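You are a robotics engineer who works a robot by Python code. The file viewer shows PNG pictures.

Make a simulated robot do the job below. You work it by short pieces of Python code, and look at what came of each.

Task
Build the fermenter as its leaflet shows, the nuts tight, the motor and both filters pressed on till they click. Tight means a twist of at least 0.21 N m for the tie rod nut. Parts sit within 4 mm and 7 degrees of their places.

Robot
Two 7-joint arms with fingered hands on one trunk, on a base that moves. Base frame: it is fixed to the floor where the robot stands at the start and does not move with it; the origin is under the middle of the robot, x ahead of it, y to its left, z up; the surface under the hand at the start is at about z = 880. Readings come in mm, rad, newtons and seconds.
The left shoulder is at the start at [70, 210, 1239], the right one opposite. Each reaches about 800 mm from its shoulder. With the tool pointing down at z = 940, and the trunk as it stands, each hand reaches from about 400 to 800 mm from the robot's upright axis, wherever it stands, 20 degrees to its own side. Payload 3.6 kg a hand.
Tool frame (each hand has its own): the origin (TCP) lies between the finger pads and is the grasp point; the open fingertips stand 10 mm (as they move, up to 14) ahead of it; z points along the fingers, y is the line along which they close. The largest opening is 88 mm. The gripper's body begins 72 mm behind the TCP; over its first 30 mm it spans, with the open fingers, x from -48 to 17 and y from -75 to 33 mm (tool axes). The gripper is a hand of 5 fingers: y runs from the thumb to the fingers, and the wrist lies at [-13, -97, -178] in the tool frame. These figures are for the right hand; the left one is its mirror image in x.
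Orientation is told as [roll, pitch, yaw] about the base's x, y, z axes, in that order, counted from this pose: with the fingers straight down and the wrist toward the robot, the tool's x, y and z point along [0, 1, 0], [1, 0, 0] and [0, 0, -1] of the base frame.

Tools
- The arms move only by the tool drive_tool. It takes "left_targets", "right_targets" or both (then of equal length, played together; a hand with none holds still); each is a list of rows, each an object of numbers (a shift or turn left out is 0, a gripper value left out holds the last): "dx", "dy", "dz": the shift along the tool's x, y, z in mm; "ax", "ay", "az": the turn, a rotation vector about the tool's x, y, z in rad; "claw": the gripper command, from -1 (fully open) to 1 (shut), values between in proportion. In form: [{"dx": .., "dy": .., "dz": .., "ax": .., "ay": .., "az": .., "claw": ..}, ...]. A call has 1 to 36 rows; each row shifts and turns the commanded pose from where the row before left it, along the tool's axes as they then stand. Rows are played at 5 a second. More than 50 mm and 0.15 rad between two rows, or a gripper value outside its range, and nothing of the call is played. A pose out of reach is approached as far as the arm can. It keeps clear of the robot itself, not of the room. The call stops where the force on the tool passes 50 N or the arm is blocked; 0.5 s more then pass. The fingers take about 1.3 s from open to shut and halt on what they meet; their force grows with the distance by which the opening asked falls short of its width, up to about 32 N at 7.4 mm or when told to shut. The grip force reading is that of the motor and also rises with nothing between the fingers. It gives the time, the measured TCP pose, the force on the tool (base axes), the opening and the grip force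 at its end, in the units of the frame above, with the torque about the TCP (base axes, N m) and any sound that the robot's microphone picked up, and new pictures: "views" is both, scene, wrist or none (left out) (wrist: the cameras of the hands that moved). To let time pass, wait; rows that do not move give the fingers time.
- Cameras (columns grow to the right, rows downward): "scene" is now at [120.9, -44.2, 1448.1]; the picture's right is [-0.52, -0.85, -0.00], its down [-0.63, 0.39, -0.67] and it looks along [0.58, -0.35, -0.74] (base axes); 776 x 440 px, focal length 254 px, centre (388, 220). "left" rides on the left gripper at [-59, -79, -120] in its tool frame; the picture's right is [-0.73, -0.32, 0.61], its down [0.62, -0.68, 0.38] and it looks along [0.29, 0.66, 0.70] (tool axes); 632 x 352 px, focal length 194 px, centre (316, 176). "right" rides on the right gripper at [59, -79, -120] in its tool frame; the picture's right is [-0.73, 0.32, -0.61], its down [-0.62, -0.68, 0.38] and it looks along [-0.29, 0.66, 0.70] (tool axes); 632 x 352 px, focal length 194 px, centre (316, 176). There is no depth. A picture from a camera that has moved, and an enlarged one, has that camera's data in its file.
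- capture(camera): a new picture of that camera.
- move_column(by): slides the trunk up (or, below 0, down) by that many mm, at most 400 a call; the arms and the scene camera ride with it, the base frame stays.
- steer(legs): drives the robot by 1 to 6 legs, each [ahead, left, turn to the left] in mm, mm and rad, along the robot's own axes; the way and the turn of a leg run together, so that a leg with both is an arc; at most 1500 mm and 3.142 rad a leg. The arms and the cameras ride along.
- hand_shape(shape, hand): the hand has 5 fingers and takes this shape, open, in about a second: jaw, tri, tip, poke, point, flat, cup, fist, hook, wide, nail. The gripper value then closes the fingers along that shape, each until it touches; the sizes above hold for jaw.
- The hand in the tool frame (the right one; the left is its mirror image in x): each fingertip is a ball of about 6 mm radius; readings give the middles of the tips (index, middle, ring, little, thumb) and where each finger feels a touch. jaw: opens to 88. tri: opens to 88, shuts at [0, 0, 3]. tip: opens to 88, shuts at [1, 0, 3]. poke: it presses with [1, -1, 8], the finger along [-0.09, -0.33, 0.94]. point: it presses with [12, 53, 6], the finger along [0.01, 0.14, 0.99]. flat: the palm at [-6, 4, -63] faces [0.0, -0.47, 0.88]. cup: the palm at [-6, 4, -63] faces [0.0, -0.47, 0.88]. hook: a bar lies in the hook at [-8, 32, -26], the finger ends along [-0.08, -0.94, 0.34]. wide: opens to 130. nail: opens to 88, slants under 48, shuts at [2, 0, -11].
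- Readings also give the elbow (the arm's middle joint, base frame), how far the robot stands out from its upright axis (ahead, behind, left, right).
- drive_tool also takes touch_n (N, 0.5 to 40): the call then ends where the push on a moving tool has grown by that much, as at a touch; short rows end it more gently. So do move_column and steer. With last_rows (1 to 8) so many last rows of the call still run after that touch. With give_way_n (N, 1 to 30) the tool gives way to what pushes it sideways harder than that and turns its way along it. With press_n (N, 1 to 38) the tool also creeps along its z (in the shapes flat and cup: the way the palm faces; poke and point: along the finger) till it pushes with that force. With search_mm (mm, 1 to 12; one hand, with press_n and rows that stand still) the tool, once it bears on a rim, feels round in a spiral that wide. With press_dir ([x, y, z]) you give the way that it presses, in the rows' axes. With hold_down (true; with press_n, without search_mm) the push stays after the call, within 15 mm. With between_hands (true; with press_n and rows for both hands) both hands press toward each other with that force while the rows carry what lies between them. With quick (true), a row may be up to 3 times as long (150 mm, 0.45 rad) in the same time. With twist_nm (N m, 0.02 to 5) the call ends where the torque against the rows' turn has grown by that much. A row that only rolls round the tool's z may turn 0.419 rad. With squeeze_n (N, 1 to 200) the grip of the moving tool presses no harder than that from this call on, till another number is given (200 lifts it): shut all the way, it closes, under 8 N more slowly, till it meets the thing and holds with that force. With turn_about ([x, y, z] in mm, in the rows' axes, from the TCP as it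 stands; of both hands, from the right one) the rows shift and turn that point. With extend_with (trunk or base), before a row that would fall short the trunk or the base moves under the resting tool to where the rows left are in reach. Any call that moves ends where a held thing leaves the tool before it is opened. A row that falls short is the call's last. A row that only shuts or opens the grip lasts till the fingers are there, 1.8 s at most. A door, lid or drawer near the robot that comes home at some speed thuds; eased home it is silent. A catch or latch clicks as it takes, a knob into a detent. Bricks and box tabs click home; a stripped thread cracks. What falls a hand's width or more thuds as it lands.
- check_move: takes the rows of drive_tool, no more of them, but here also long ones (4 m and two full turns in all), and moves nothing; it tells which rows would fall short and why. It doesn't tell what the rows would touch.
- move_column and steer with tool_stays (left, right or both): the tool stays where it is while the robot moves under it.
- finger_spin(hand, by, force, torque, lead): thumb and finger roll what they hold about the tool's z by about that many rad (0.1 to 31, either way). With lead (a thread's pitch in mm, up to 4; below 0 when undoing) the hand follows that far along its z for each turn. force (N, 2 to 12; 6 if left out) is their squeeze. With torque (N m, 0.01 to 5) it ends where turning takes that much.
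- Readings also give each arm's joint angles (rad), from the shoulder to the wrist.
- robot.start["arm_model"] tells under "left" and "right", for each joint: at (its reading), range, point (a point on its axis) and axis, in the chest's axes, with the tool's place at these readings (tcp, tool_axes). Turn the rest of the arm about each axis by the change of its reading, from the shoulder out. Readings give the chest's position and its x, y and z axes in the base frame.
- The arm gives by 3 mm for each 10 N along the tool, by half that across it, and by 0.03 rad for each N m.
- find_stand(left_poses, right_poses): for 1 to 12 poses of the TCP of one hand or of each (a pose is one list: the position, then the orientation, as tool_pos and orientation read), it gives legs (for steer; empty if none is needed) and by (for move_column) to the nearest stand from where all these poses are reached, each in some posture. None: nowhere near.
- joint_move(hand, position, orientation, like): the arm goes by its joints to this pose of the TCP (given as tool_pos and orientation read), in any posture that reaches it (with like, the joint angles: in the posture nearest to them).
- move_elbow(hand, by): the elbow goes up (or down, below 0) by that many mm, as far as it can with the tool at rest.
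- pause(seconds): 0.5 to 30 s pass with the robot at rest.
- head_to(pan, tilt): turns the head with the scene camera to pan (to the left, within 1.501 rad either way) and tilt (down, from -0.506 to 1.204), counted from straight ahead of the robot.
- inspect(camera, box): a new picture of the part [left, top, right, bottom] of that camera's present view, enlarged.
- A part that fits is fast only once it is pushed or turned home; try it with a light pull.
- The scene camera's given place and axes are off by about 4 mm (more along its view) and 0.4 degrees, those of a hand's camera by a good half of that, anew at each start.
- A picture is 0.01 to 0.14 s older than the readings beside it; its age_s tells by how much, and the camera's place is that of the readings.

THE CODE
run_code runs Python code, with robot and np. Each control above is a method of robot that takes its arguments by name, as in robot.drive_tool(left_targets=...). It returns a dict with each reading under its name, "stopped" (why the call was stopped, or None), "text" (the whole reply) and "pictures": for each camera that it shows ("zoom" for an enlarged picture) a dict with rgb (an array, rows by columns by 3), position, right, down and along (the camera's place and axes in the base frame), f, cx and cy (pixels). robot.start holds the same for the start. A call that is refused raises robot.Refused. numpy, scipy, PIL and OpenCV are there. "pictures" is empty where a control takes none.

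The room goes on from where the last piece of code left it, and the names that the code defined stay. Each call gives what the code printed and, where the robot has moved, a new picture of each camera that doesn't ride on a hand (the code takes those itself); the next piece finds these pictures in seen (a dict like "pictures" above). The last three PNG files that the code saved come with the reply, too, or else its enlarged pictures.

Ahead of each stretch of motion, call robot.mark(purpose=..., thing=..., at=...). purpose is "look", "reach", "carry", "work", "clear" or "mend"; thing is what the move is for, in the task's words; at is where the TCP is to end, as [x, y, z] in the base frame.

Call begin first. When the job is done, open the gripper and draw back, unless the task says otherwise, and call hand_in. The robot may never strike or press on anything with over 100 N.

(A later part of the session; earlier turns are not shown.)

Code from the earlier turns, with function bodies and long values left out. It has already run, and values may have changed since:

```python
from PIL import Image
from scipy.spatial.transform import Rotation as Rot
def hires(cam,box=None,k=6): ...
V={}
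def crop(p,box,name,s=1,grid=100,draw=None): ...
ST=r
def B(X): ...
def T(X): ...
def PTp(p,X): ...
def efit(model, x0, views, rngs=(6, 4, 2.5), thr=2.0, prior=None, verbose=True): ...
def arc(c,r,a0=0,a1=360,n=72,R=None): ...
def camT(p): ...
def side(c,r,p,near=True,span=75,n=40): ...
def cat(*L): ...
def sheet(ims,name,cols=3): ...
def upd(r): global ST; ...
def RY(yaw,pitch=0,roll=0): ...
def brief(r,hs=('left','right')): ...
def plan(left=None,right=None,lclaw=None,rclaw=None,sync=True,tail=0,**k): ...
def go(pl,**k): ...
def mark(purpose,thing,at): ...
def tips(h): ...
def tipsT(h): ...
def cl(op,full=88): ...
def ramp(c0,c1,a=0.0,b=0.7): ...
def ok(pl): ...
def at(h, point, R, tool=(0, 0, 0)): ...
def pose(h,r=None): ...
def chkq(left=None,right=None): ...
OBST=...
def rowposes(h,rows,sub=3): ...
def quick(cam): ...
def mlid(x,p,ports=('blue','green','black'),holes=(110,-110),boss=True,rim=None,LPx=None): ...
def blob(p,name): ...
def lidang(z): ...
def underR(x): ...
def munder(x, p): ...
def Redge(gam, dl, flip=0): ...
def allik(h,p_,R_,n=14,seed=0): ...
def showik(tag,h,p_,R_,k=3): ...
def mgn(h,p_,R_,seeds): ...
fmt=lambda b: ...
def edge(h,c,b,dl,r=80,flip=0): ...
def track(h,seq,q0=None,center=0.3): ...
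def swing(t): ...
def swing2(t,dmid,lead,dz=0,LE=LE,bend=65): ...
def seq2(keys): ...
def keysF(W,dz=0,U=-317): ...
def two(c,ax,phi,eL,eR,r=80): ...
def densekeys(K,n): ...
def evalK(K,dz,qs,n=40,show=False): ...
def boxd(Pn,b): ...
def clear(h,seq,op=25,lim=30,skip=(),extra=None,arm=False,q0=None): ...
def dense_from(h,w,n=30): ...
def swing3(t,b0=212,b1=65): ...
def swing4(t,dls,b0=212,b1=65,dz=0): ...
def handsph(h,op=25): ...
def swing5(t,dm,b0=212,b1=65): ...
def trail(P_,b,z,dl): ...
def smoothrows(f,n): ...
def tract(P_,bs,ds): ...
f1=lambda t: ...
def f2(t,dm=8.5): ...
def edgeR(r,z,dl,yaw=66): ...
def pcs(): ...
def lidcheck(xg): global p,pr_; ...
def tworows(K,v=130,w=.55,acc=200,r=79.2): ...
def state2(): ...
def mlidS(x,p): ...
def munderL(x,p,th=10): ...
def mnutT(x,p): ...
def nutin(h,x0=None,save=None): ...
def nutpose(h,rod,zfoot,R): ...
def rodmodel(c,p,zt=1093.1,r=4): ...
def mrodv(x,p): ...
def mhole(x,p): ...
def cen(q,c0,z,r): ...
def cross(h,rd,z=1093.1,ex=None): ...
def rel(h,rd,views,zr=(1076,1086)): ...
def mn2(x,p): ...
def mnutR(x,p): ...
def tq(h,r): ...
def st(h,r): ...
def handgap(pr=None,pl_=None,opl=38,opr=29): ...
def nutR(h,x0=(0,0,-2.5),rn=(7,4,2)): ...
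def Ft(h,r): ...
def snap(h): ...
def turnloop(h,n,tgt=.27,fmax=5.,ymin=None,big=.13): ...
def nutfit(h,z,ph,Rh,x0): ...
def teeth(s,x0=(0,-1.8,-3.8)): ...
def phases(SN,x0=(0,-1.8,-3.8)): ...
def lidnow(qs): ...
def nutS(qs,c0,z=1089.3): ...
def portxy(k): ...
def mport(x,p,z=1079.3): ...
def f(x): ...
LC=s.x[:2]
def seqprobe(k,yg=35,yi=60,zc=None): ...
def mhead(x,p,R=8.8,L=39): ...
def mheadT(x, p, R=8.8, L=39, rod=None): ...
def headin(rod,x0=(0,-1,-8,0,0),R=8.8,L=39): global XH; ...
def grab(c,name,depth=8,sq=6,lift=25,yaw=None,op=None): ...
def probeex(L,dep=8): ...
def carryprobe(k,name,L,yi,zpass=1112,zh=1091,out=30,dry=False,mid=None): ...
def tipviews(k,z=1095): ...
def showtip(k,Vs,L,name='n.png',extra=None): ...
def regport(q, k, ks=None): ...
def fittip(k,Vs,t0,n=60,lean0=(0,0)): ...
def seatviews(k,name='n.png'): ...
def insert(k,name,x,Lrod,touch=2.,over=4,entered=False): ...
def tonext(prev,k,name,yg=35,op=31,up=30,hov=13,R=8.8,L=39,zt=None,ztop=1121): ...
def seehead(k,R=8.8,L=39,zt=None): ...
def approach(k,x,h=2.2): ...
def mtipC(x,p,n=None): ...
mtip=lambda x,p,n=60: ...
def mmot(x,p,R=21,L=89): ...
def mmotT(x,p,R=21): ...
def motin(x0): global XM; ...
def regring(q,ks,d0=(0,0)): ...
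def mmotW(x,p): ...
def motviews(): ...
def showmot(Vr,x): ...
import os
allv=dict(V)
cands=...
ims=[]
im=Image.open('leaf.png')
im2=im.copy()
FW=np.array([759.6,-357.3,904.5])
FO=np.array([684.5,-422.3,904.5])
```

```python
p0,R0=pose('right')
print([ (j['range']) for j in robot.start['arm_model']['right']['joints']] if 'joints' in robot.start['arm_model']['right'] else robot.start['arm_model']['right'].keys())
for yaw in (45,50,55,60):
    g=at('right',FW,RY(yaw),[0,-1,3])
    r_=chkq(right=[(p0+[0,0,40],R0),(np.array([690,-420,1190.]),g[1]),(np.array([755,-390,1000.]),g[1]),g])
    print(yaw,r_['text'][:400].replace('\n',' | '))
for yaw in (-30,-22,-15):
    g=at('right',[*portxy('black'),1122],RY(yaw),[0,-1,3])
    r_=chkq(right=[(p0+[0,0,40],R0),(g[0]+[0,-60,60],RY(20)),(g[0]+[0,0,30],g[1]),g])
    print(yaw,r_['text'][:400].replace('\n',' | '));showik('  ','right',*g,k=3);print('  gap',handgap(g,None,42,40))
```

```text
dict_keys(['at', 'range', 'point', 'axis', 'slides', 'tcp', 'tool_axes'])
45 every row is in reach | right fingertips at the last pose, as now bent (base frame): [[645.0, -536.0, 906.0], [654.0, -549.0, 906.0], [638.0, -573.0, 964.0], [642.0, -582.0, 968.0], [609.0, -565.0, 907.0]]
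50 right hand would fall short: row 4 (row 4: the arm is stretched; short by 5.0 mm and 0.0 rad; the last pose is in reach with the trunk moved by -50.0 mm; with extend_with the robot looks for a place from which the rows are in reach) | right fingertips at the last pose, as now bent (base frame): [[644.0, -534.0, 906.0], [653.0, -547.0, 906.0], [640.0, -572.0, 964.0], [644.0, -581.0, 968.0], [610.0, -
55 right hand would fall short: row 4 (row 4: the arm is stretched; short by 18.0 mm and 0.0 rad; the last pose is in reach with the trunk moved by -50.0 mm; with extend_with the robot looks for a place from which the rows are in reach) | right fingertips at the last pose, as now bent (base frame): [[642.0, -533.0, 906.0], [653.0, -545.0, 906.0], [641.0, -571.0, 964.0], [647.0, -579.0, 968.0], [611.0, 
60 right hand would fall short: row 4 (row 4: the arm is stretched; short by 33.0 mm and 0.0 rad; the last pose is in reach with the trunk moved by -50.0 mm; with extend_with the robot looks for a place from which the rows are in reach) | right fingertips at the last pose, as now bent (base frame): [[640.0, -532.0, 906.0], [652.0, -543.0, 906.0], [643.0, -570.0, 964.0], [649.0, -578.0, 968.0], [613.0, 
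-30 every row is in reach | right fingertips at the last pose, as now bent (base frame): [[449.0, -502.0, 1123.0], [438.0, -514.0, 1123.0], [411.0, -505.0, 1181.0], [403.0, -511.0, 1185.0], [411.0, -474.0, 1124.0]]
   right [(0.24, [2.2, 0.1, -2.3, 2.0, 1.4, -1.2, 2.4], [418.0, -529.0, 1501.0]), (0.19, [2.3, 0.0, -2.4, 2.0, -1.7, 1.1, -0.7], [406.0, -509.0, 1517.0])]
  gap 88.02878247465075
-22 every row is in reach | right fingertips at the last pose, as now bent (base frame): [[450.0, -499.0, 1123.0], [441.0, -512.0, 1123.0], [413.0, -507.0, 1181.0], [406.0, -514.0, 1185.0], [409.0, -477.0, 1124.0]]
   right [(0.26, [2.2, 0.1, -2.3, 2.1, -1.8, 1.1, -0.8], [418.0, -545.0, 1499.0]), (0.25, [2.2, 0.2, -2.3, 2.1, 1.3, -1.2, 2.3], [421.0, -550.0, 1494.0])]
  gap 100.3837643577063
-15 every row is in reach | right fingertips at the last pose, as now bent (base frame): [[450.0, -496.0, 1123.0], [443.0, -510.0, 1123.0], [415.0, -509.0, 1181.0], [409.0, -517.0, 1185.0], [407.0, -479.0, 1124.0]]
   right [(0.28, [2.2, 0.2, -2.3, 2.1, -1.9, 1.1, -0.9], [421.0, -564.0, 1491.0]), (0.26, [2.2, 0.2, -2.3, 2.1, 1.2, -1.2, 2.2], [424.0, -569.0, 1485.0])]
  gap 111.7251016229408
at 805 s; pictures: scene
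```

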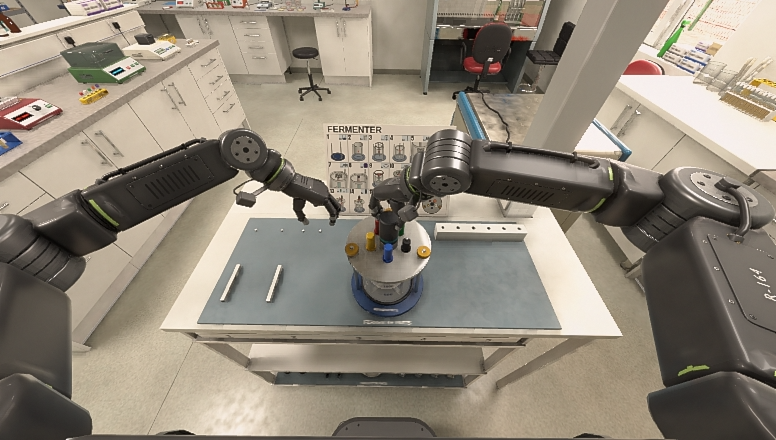

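```python
print(np.round(robot.start['arm_model']['right']['range'],2).tolist())
for dz in (0,40,60,80):
    print('trunk down',dz)
    for nm,c,yaw in (('white',FW,57),('black',[*portxy('black'),1122],-20),('blackup',[*portxy('black'),1175],-20),('orange',FO,57),('green',[*portxy('green'),1146],54),('greenup',[*portxy('green'),1185],54)):
        g=at('right',np.array(c)+[0,0,dz],RY(yaw),[0,-1,3]);showik('  '+nm,'right',*g,k=2)
```

```text
[[-1.15, 2.97], [-0.4, 2.57], [-2.57, 2.57], [0.03, 2.51], [-2.86, 2.86], [-1.41, 1.41], [-3.0, 3.0]]
trunk down 0
  white right []
  black right [(0.27, [2.2, 0.2, -2.3, 2.1, -1.9, 1.1, -0.9], [419.0, -550.0, 1497.0]), (0.25, [2.2, 0.2, -2.3, 2.1, 1.3, -1.2, 2.3], [422.0, -555.0, 1491.0])]
  blackup right [(0.26, [2.3, 0.2, -2.2, 2.1, 1.4, -1.2, 2.2], [395.0, -564.0, 1526.0]), (0.23, [2.4, 0.1, -2.3, 2.1, -1.7, 1.0, -1.0], [378.0, -541.0, 1548.0])]
  orange right [(0.82, [1.1, 0.5, -1.6, 1.1, 1.7, -0.6, -0.6], [414.0, -648.0, 1205.0]), (0.56, [0.8, 0.5, -1.0, 1.1, 1.3, -0.9, -0.6], [386.0, -633.0, 1149.0])]
  green right [(0.56, [1.7, 0.7, -1.7, 1.9, 1.4, -0.9, 0.4], [421.0, -688.0, 1354.0]), (0.24, [1.8, 0.6, -1.9, 1.9, -1.7, 0.8, -2.8], [420.0, -683.0, 1380.0])]
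  greenup right [(0.54, [1.8, 0.7, -1.7, 1.9, 1.5, -0.9, 0.3], [417.0, -687.0, 1383.0]), (0.2, [1.8, 0.7, -1.8, 1.9, -1.6, 0.8, -2.8], [416.0, -685.0, 1394.0])]
trunk down 40
  white right [(0.36, [1.2, 0.1, -1.4, 0.4, 1.8, -0.8, -0.9], [449.0, -512.0, 1219.0]), (0.36, [1.1, 0.0, -0.8, 0.4, 1.2, -0.9, -0.9], [443.0, -504.0, 1205.0])]
  black right [(0.26, [2.3, 0.2, -2.2, 2.1, 1.4, -1.2, 2.2], [402.0, -562.0, 1519.0]), (0.19, [2.4, 0.1, -2.4, 2.1, -1.7, 1.0, -0.9], [379.0, -528.0, 1548.0])]
  blackup right [(0.31, [2.5, 0.2, -2.3, 2.1, -1.6, 1.1, -1.1], [366.0, -561.0, 1558.0]), (0.26, [2.4, 0.2, -2.2, 2.1, 1.5, -1.2, 2.0], [375.0, -571.0, 1547.0])]
  orange right [(0.8, [1.2, 0.6, -1.6, 1.2, 1.7, -0.6, -0.5], [417.0, -663.0, 1231.0]), (0.53, [0.9, 0.5, -1.1, 1.2, 1.3, -0.9, -0.5], [391.0, -652.0, 1169.0])]
  green right [(0.54, [1.8, 0.7, -1.7, 1.9, 1.5, -0.9, 0.3], [417.0, -687.0, 1383.0]), (0.2, [1.8, 0.7, -1.8, 1.9, -1.6, 0.8, -2.8], [416.0, -685.0, 1394.0])]
  greenup right [(0.51, [1.9, 0.7, -1.7, 1.8, 1.7, -0.9, 0.3], [412.0, -684.0, 1410.0]), (0.16, [1.9, 0.7, -1.7, 1.9, -1.5, 0.9, -2.8], [412.0, -685.0, 1409.0])]
trunk down 60
  white right [(0.51, [1.3, 0.1, -1.9, 0.5, -0.9, 0.7, 2.3], [458.0, -533.0, 1247.0]), (0.51, [1.2, 0.1, -1.5, 0.5, 1.8, -0.8, -0.8], [452.0, -535.0, 1228.0])]
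  black right [(0.26, [2.3, 0.2, -2.2, 2.1, 1.5, -1.2, 2.1], [392.0, -565.0, 1530.0]), (0.25, [2.4, 0.1, -2.3, 2.1, -1.6, 1.0, -1.0], [377.0, -545.0, 1549.0])]
  blackup right [(0.29, [2.5, 0.2, -2.2, 2.1, -1.5, 1.1, -1.2], [358.0, -567.0, 1563.0]), (0.25, [2.5, 0.3, -2.2, 2.1, 1.6, -1.2, 2.0], [365.0, -574.0, 1556.0])]
  orange right [(0.78, [1.3, 0.6, -1.7, 1.3, 1.7, -0.6, -0.4], [418.0, -670.0, 1243.0]), (0.51, [1.0, 0.5, -1.1, 1.3, 1.3, -0.9, -0.5], [394.0, -660.0, 1181.0])]
  green right [(0.52, [1.9, 0.7, -1.7, 1.9, 1.6, -0.9, 0.3], [414.0, -686.0, 1397.0]), (0.18, [1.9, 0.7, -1.8, 1.9, -1.5, 0.9, -2.8], [414.0, -685.0, 1401.0])]
  greenup right [(0.49, [2.0, 0.6, -1.7, 1.8, 1.7, -0.9, 0.3], [408.0, -683.0, 1422.0]), (0.14, [1.9, 0.6, -1.7, 1.8, -1.4, 0.9, -2.9], [410.0, -683.0, 1417.0])]
trunk down 80
  white right [(0.59, [1.3, 0.2, -1.5, 0.6, 1.8, -0.8, -0.7], [455.0, -549.0, 1239.0]), (0.57, [1.4, 0.2, -1.9, 0.6, -0.9, 0.7, 2.3], [462.0, -546.0, 1263.0])]
  black right [(0.29, [2.5, 0.2, -2.3, 2.1, -1.6, 1.1, -1.1], [371.0, -556.0, 1554.0]), (0.26, [2.4, 0.2, -2.2, 2.1, 1.5, -1.2, 2.1], [381.0, -569.0, 1541.0])]
  blackup right [(0.27, [2.5, 0.2, -2.2, 2.0, -1.5, 1.1, -1.2], [349.0, -572.0, 1569.0]), (0.23, [2.5, 0.3, -2.2, 2.0, 1.7, -1.2, 1.9], [355.0, -577.0, 1564.0])]
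  orange right [(0.76, [1.3, 0.6, -1.7, 1.3, 1.7, -0.7, -0.4], [419.0, -675.0, 1256.0]), (0.49, [1.0, 0.6, -1.2, 1.3, 1.4, -0.9, -0.4], [397.0, -667.0, 1193.0])]
  green right [(0.5, [1.9, 0.7, -1.7, 1.8, 1.7, -0.9, 0.3], [411.0, -684.0, 1410.0]), (0.16, [1.9, 0.7, -1.7, 1.8, -1.5, 0.9, -2.8], [412.0, -685.0, 1409.0])]
  greenup right [(0.47, [2.0, 0.6, -1.7, 1.8, 1.8, -0.9, 0.3], [405.0, -681.0, 1435.0]), (0.12, [2.0, 0.6, -1.7, 1.8, -1.4, 1.0, -2.9], [408.0, -682.0, 1425.0])]
at 805 s; pictures: none, as the robot has not moved
```

```python
p0,R0=pose('right');mark('clear','motor',p0+[0,0,35])
r=upd(robot.drive_tool(right_targets=[dict(dz=2),dict(dz=1.5),dict(claw=cl(54))]));st('right',r)
p0,R0=pose('right');Rw=RY(62)
pl=plan(right=[(p0+[0,0,42],R0,18),(np.array([690,-385,1190.]),RY(56)),(np.array([756,-370,1065.]),Rw)],v=220,acc=400,rclaw=ramp(cl(54),cl(46),.4,.8))
clear('right',pl,op=54,lim=30,arm=True);print(ok(pl),len(pl['right_targets']))
print(min(handgap(w,None,42,54) for w in rowposes('right',pl['right_targets'],2)))
g=at('right',FW+[0,0,75],Rw,[0,-1,3]);showik('white','right',*g,k=2)
```

```text
tq -0.040 F [ 0.   0.1 -0.2] w 53.1 gf 0.2 yaw 50.1 [[6.6, 33.8, 3.0], [-7.4, 33.2, 4.0], [-21.1, -6.0, -47.8], [-0.2, -32.4, 1.4]] None
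right clear {'hblue': (28.5, 0, [0.0, -33.0, 2.0]), 'hred': (18.8, 0, [-8.0, 33.0, 3.0]), 'bblack': (28.0, 0, [0.0, -33.0, 2.0]), 'motor': (3.3, 0, [0.0, -33.0, 2.0]), 'leaflet': (19.1, 20, [-38.0, 20.0, -75.0])} of 21 ik err 0 margin 0.41
True 10
58.086763422947286
white right [(0.45, [1.3, 0.1, -1.5, 0.5, 1.9, -0.9, -0.9], [454.0, -527.0, 1236.0]), (0.45, [1.3, 0.1, -1.8, 0.5, -0.9, 0.8, 2.1], [458.0, -526.0, 1250.0])]
at 807 s; pictures: scene
```

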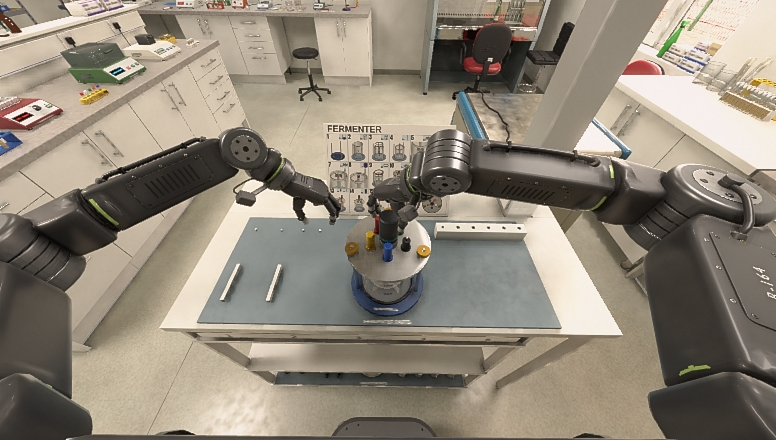

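```python
seq=rowposes('right',pl['right_targets'],2);clear('right',seq[5:],op=54,lim=30)
mark('reach','white filter',FW+[0,0,3])
r=go(pl)
if not r['stopped']:
    r=upd(robot.move_column(by=-75,tool_stays='left'));brief(r)
    q=quick('right');print(PTp(q,np.array([FW,FO])));crop(q,[0,0,632,352],'n.png',2.4,50)
```

```text
right clear {'motor': (16.6, 0, [0.0, -33.0, 2.0]), 'leaflet': (19.1, 15, [-38.0, 20.0, -75.0])} of 16 
t 809.7 stopped: None
  right [ 756.73 -368.72 1067.32] [ 0.11 -0.1  61.82] F [-0.51 -0.04  1.2 ] M [0.01 0.02 0.  ] w 45.4 gf 0.1 q [ 1.35  0.3  -1.37  0.85  1.71 -0.99 -0.66]
  > right joints allow a turn about the tool's z of: [2.094, -0.175]
t 811.6 stopped: None
  left [ 588.59 -162.85 1119.78] [ -0.25   0.04 -82.48] F [-0.62  0.34 -0.2 ] M [0.   0.03 0.02] w 41.8 gf 0.0 q [ 1.47  0.9  -1.28  1.72  1.93 -1.27 -0.65]
  right [ 755.99 -368.71  990.84] [-0.04  0.01 61.75] F [-1.18 -0.96  0.3 ] M [-0.01 -0.03  0.  ] w 45.6 gf 0.0 q [ 1.36  0.3  -1.4   0.85  1.72 -0.98 -0.66]
[[265.42 225.08]
 [167.56 302.78]]
at 812 s; pictures: scene, n.png
```

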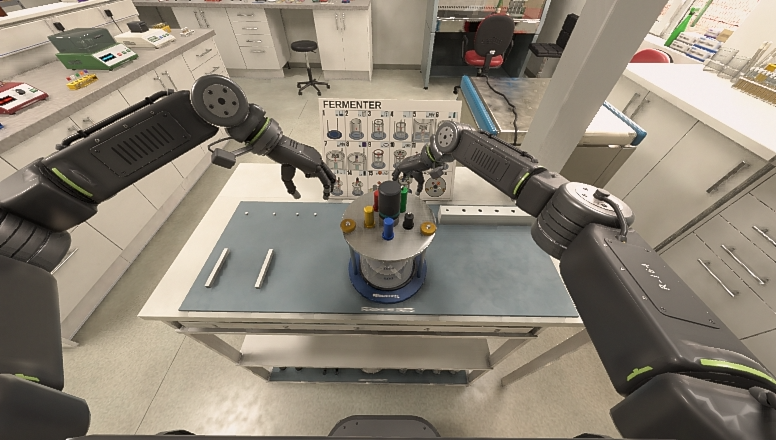

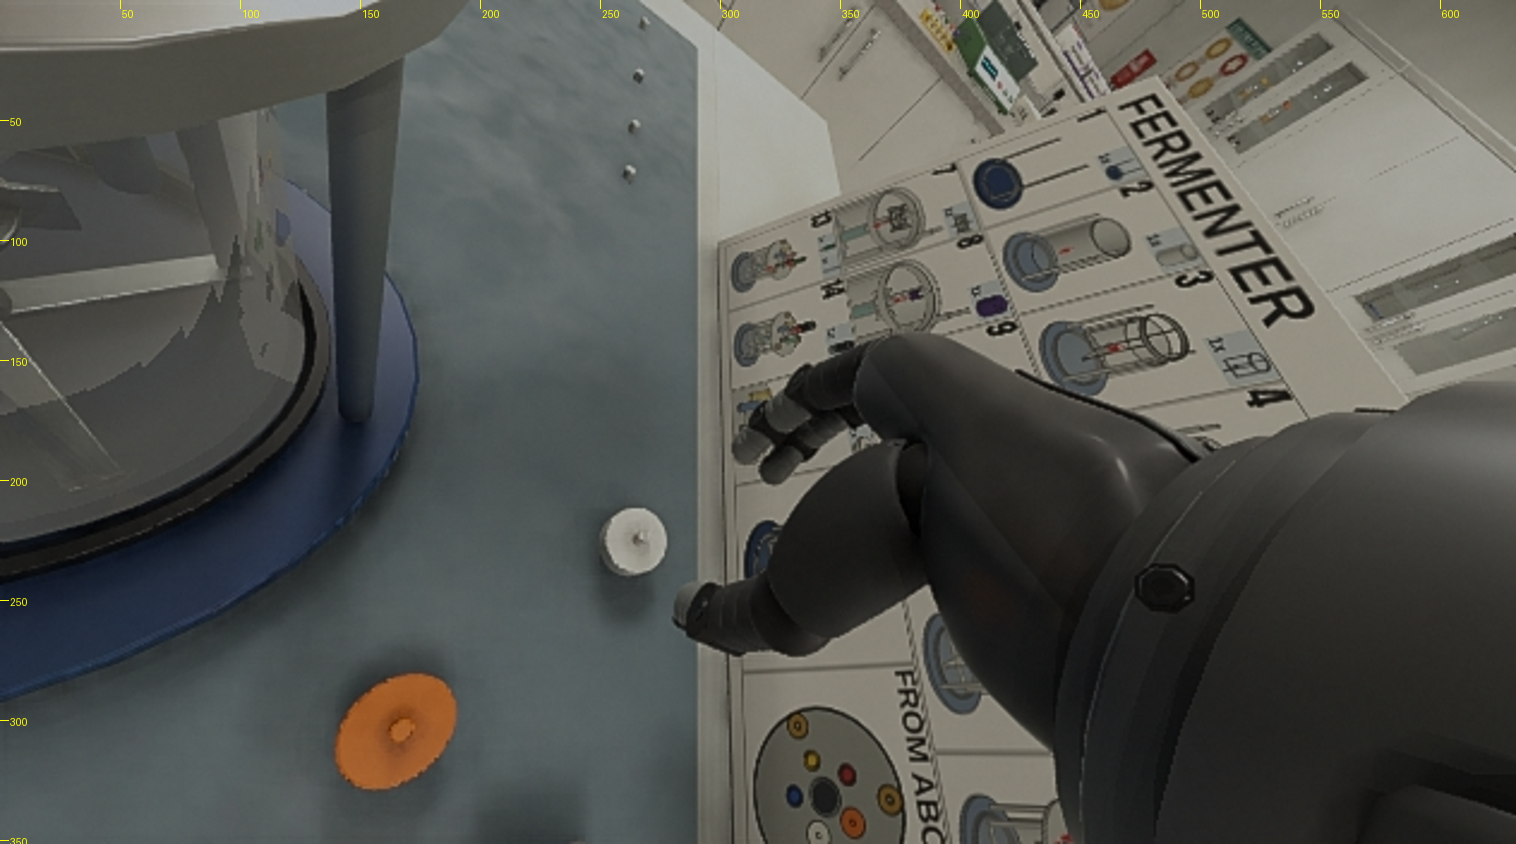

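```python
def mfil(x,p,R=14.8,H=8.8,HB=8.,RB=2.8):
    c=np.array(x[:3])   # centre of the disc's top face
    return cat(arc(c,R,n=60),side(c-[0,0,H],R,p,True,70,30),arc(c+[0,0,HB],RB,n=16))
V['r70']=hires('right',[130,200,300,340])
ims=[]
for nm,c in (('white',FW),('orange',FO)):
    x=efit(mfil,[c[0],c[1],908.8],['r70'],rngs=(16,10,6,3,2),prior=[5,5,.3],thr=1)
    x2=efit(mfil,x,['r70'],rngs=(3,2),prior=[5,5,5],thr=1)
    u,v=PTp(V['r70'],x[None])[0];ims.append(crop(V['r70'],[u-200,v-200,u+200,v+200],None,2,0,draw=[(PTp(V['r70'],mfil(x,V['r70'])[0]),(255,0,255))]))
    if nm=='white': XW=x
    else: XO=x
sheet(ims,'n.png',2)
```

```text
n 105 inl 0.95 med 0.24 [ 758.64 -357.93  907.64]
  n 105 inl 0.95 med 0.25 [ 758.65 -357.92  907.61]
  n 104 inl 0.95 med 0.26 [ 683.8  -422.63  908.76]
  n 104 inl 0.97 med 0.26 [ 683.8  -422.63  908.74]
at 812 s; pictures: n.png
```

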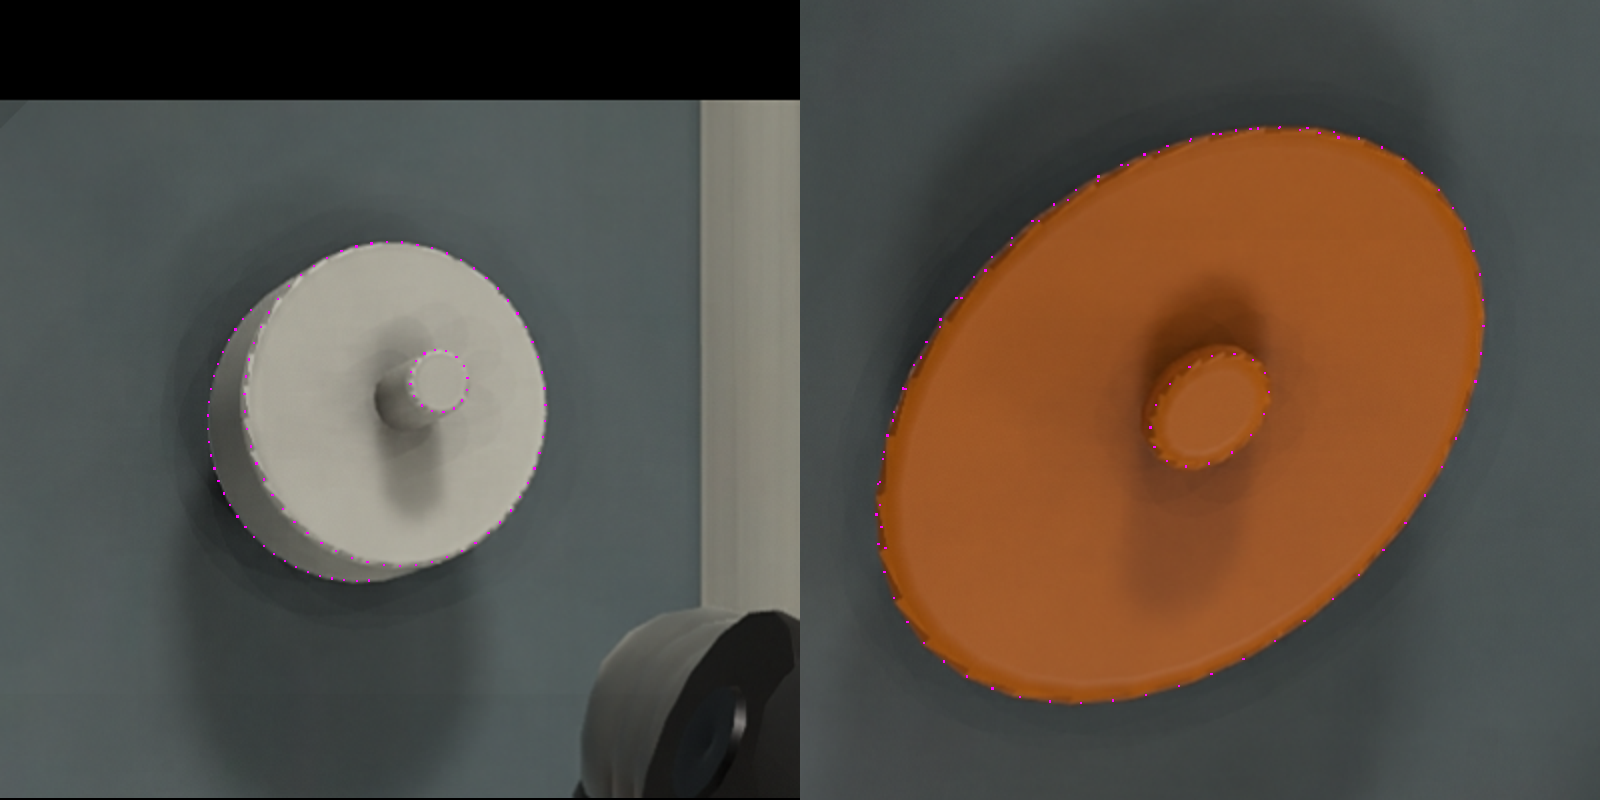

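```python
c=np.array([758.8,-357.8,908.2]);g=at('right',c,Rw,[0,-1,-0.8])
pl=plan(right=[(g[0]+[0,-6,40],Rw,15),(g[0]+[0,0,14],Rw)],v=110,acc=250)
clear('right',pl,op=46,lim=30,skip=('white',),arm=True)
if ok(pl):
    mark('reach','white filter',g[0]);r=go(pl,touch_n=None) if False else go(pl)
def filin(x0=None,box=[215,170,335,270],R=14.8):
    # filter in the tool frame of the right hand: top centre and lean
    q=hires('right',box);p_,R_=pose('right')
    x=efit(mfil,x0,[q],rngs=(16,10,6,3,2),prior=[4,4,2],thr=1)
    print(' in tool',R_.T@(x-p_),tips('right')[[0,1,4]].tolist())
    crop(q,[0,0,q['rgb'].shape[1],q['rgb'].shape[0]],'n.png',1.5,0,draw=[(PTp(q,mfil(x,q)[0]),(255,0,255)),(PTp(q,tipsT('right')),(0,255,0))]);return x
x=filin(c,[230,165,350,275])
```

```text
right clear {'lid': (21.4, 8, [59.0, -79.0, -120.0]), 'table': (22.6, 12, [-8.0, 29.0, 3.0]), 'leaflet': (15.8, 12, [-38.0, 20.0, -75.0])} of 13 ik err 0 margin 0.44
t 813.8 stopped: None
  right [ 759.67 -356.8   922.97] [ 0.05  0.06 62.32] F [ 0.41  0.01 -0.2 ] M [-0.03  0.    0.03] w 45.6 gf 0.0 q [ 1.25  0.15 -1.35  0.58  1.73 -0.92 -0.86]
  > right joints allow a turn about the tool's z of: [1.92, 0.0]
  n 105 inl 0.87 med 0.32 [ 758.36 -358.77  908.12]
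 in tool [ 0.23 -2.34 14.85] [[6.4, 27.7, 4.0], [-7.5, 29.2, 3.8], [-0.1, -30.5, 2.3]]
at 814 s; pictures: scene, n.png
```

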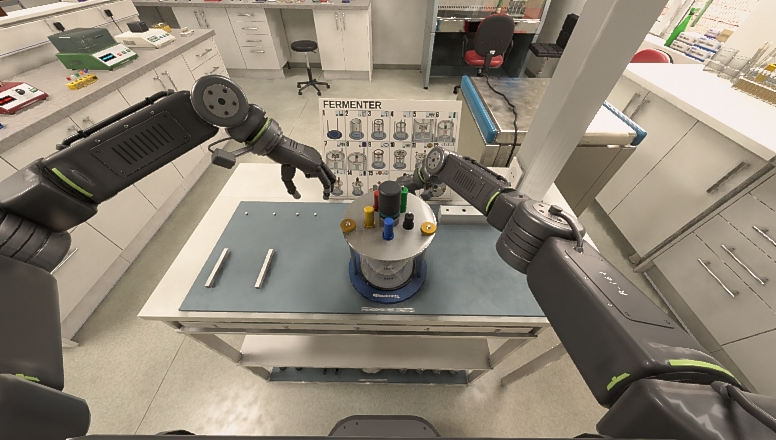

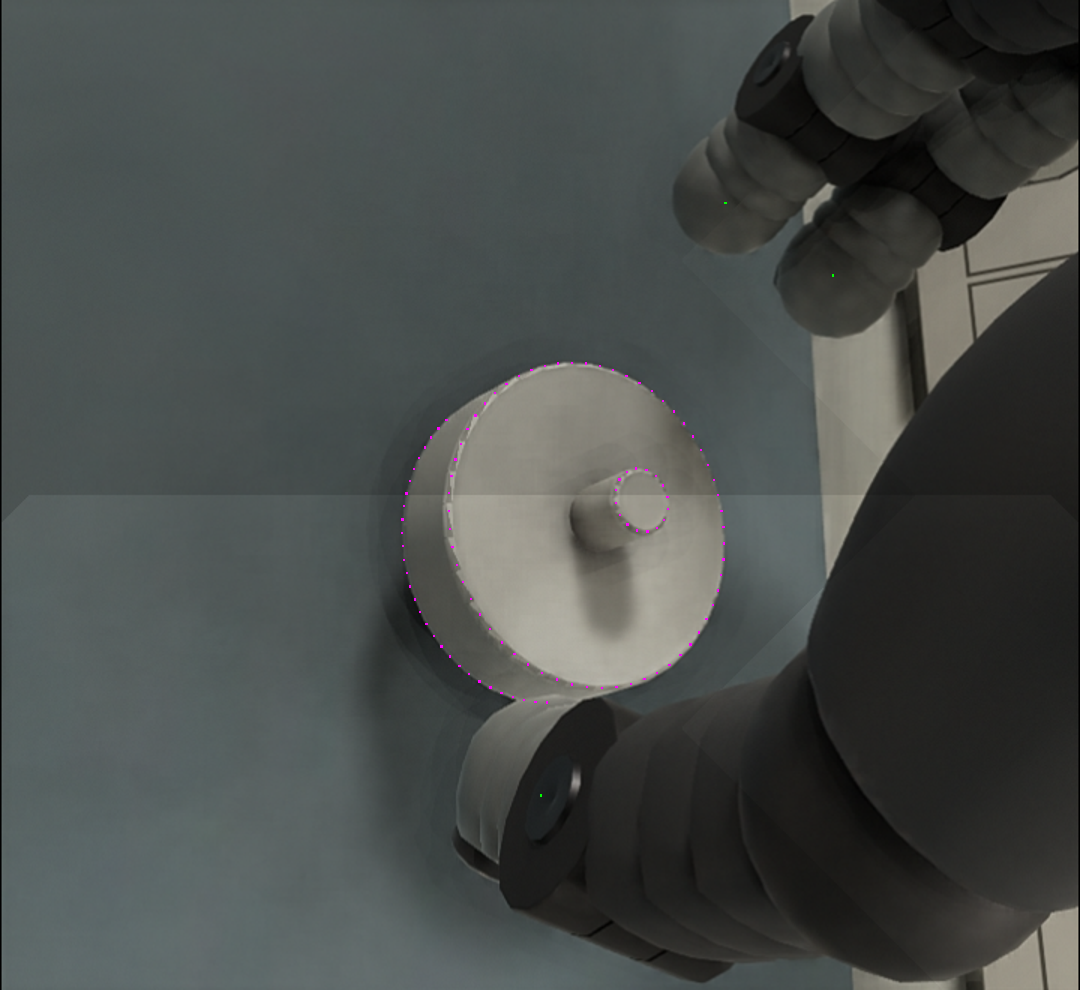

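```python
d=np.array([.5,-1.3,15.3])
rows=[dict(dx=d[0]*f,dy=d[1]*f,dz=d[2]*f,claw=cl(41)) for f in (.18,.3,.28,.16,.08)]
r=upd(robot.drive_tool(right_targets=rows,touch_n=3));st('right',r)
x=filin(x,[240,160,350,265])
```

```text
tq 0.010 F [-0.3  0.1 -0.3] w 40.6 gf 0.0 yaw 62.2 [[7.6, 26.1, 2.6], [-6.6, 25.6, 3.4], [-21.1, -6.0, -47.8], [-0.4, -27.4, 1.4]] None
  n 97 inl 0.87 med 0.34 [ 758.49 -358.72  906.84]
 in tool [-0.39  0.39 -0.49] [[7.6, 26.1, 2.6], [-6.6, 25.6, 3.4], [-0.4, -27.4, 1.4]]
at 815 s; pictures: scene, n.png
```

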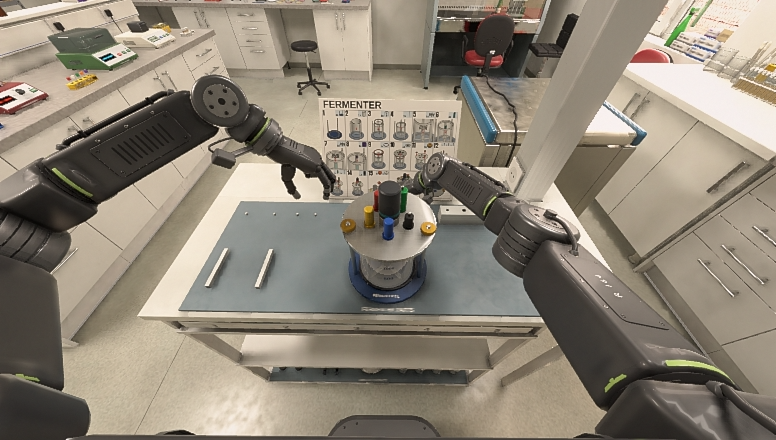

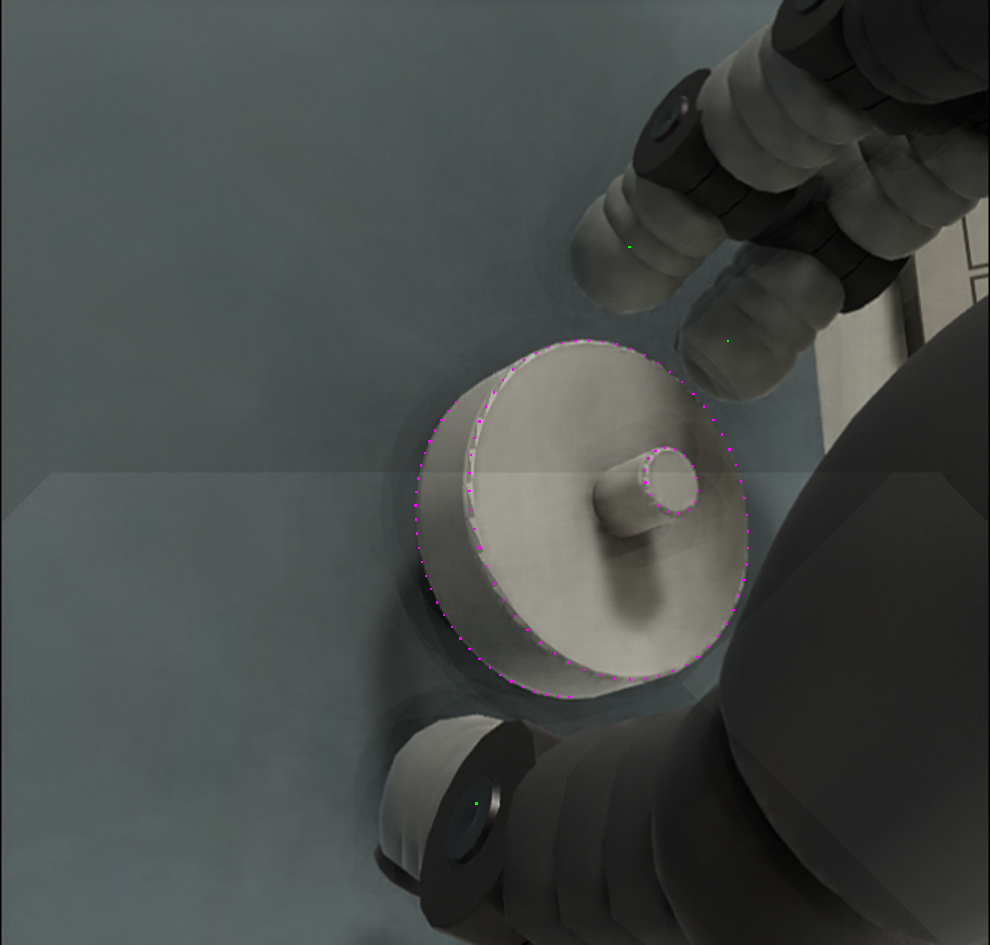

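```python
r=upd(robot.drive_tool(right_targets=[dict(dz=.4,dy=.5,claw=1),{}],squeeze_n=7.5));st('right',r)
p0,R0=pose('right');mark('carry','white filter',[*portxy('black'),1122])
r=upd(robot.drive_tool(**plan(right=[(p0+[2,-4,22],R0)],v=60,acc=160)));st('right',r);print(r['right_touch'])
def mfil5(x,p,R=14.8,H=8.8,HB=8.,RB=2.8):
    c=np.array(x[:3]);Rm=Rot.from_rotvec([-x[4],x[3],0]).as_matrix();ax=Rm[:,2]
    d=Rm.T@(camT(p)-c);a=np.degrees(np.arctan2(d[1],d[0]))
    return cat(arc(c,R,n=60,R=Rm),arc(c-H*ax,R,a-70,a+70,30,R=Rm),arc(c+HB*ax,RB,n=20,R=Rm))
def filin5(t0=(0,-1,-1),box=[240,160,350,265],show=True):
    q=hires('right',box);p_,R_=pose('right');x0=p_+R_@np.array(t0[:3],float)
    x=efit(mfil,x0,[q],rngs=(16,10,6),prior=[3,3,2],thr=1,verbose=False)
    x=efit(mfil5,[*x,0,0],[q],rngs=(8,5,3,2),prior=[3,3,2,.15,.15],thr=1)
    xt=R_.T@(x[:3]-p_);print(' in tool',xt,'lean T deg',np.degrees(x[3:]),'lean tool',np.degrees(R_.T@np.array([x[3],x[4],1]))[:2],tips('right')[[0,1,4]].tolist())
    if show: crop(q,[0,0,q['rgb'].shape[1],q['rgb'].shape[0]],'n.png',1.5,0,draw=[(PTp(q,mfil5(x,q)[0]),(255,0,255)),(PTp(q,tipsT('right')),(0,255,0))])
    return x,xt
x,XT=filin5()
```

```text
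tq -0.020 F [-0.2  0.2  0.1] w 23.0 gf 7.1 yaw 62.3 [[6.5, 16.6, 4.0], [-7.5, 17.6, 3.0], [-19.5, -5.6, -51.0], [-0.3, -18.7, 2.5]] None
  tq 0.000 F [ 0.1 -0.4 -0.4] w 23.0 gf 7.7 yaw 62.2 [[6.3, 16.7, 3.3], [-7.5, 17.6, 3.0], [-21.2, -4.1, -55.0], [-0.3, -18.7, 2.5]] None
[[5.6, 12.8, 2.9], [-6.0, 12.6, 2.7], None, None, [1.5, -14.8, 3.8]]
  n 93 inl 0.94 med 0.38 [ 760.64 -359.58  929.54    0.      0.05]
 in tool [ 0.05 -0.01 -0.95] lean T deg [0.27 2.6 ] lean tool [1.14 2.47] [[6.3, 16.7, 3.3], [-7.5, 17.6, 3.0], [-0.3, -18.7, 2.5]]
at 818 s; pictures: scene, n.png
```

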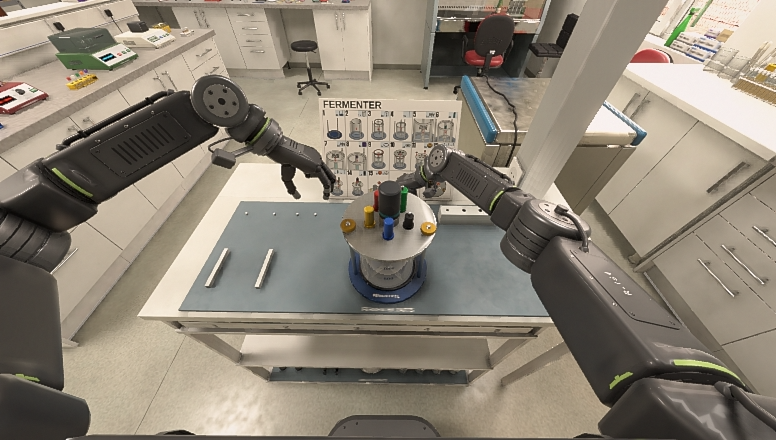

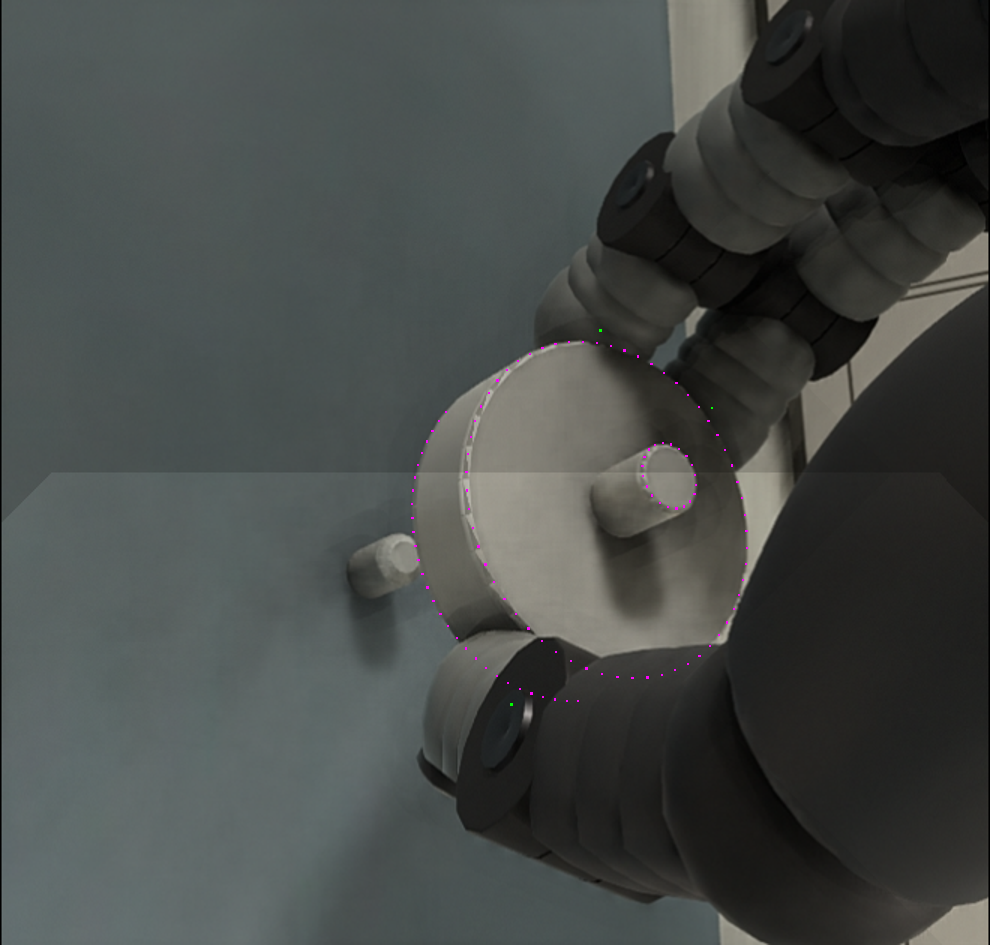

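```python
OBST.pop('white',None)
p0,R0=pose('right');Rb=RY(-19);pk=portxy('black')
ex=np.array([[0,0,3.5,15.],[0,0,13,6.5]])
g=at('right',[*pk,1152],Rb,XT)
pl=plan(right=[(p0+[2,-14,60],R0,25),(np.array([735,-395,1110.]),RY(55),60),(np.array([630,-430,1185.]),RY(20),60),(g[0]+[-3,-22,22],RY(-17),18),g],v=200,acc=350,w=.6)
clear('right',pl,op=24,lim=25,extra=ex,arm=True);print(ok(pl),len(pl['right_targets']),min(handgap(w,None,42,24) for w in rowposes('right',pl['right_targets'],2)))
```

```text
right clear {'lid': (24.1, 2, [59.0, -79.0, -120.0]), 'hgreen': (23.7, 38, [0.0, 18.0, 2.0]), 'bblack': (16.5, 38, [0.0, 0.0, 13.0]), 'motor': (5.0, 38, [0.0, 0.0, 4.0]), 'table': (20.8, 0, [0.0, 0.0, 13.0]), 'leaflet': (13.3, 4, [-38.0, 20.0, -75.0])} of 39 ik err 0 margin 0.23
True 19 113.26264764264451
at 818 s; pictures: scene
```

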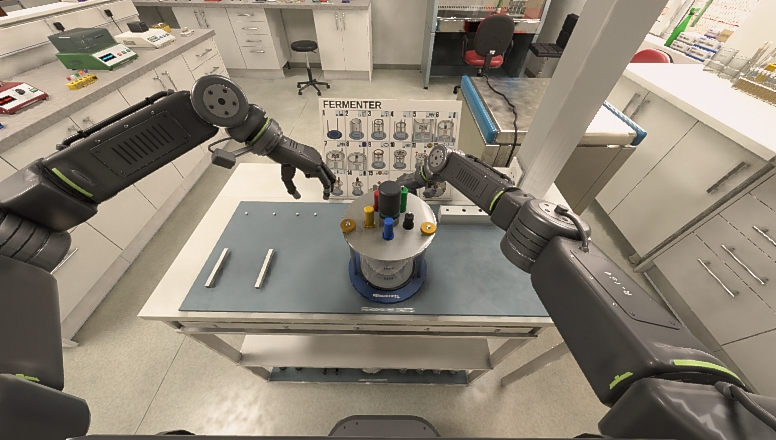

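```python
out=(pk-LC)/np.linalg.norm(pk-LC);g=at('right',[*(pk+2.5*out),1152],Rb,XT)
pl=plan(right=[(p0+[2,-14,60],R0,25),(np.array([735,-395,1110.]),RY(55),60),(np.array([630,-430,1185.]),RY(20),60),(g[0]+[-3,-20,22],RY(-17),18),g],v=200,acc=300,w=.6)
if ok(pl):
    mark('carry','white filter',[*pk,1123]);r=go(pl)
def portviews(k,z=1118):
    px=portxy(k);V_=[]
    for cam,(a,b) in (('scene',(64,40)),('left',(52,45)),('right',(75,62))):
        q=quick(cam);u,v=PTp(q,np.array([[*px,z]]))[0];V_.append(hires(cam,[u-a,v-b,u+a,v+b]))
    return V_
Vs=portviews('black');sheet([crop(q,[0,0,q['rgb'].shape[1],q['rgb'].shape[0]],None,1.0,100) for q in Vs],'n.png',2)
```

```text
t 823.4 stopped: None
  right [ 546.91 -358.3  1151.25] [  0.09   0.04 -19.04] F [ 0.32 -0.01 -0.1 ] M [-0.02  0.   -0.02] w 22.9 gf 8.4 q [ 2.32  0.34 -2.06  2.08  1.48 -1.32  2.  ]
  > right_touch: [[6.2, 12.9, 3.7], [-6.4, 13.9, 3.2], -, -, [1.0, -15.4, 2.9]]
  > right joints allow a turn about the tool's z of: [1.222, -2.793]
at 823 s; pictures: scene, n.png
```

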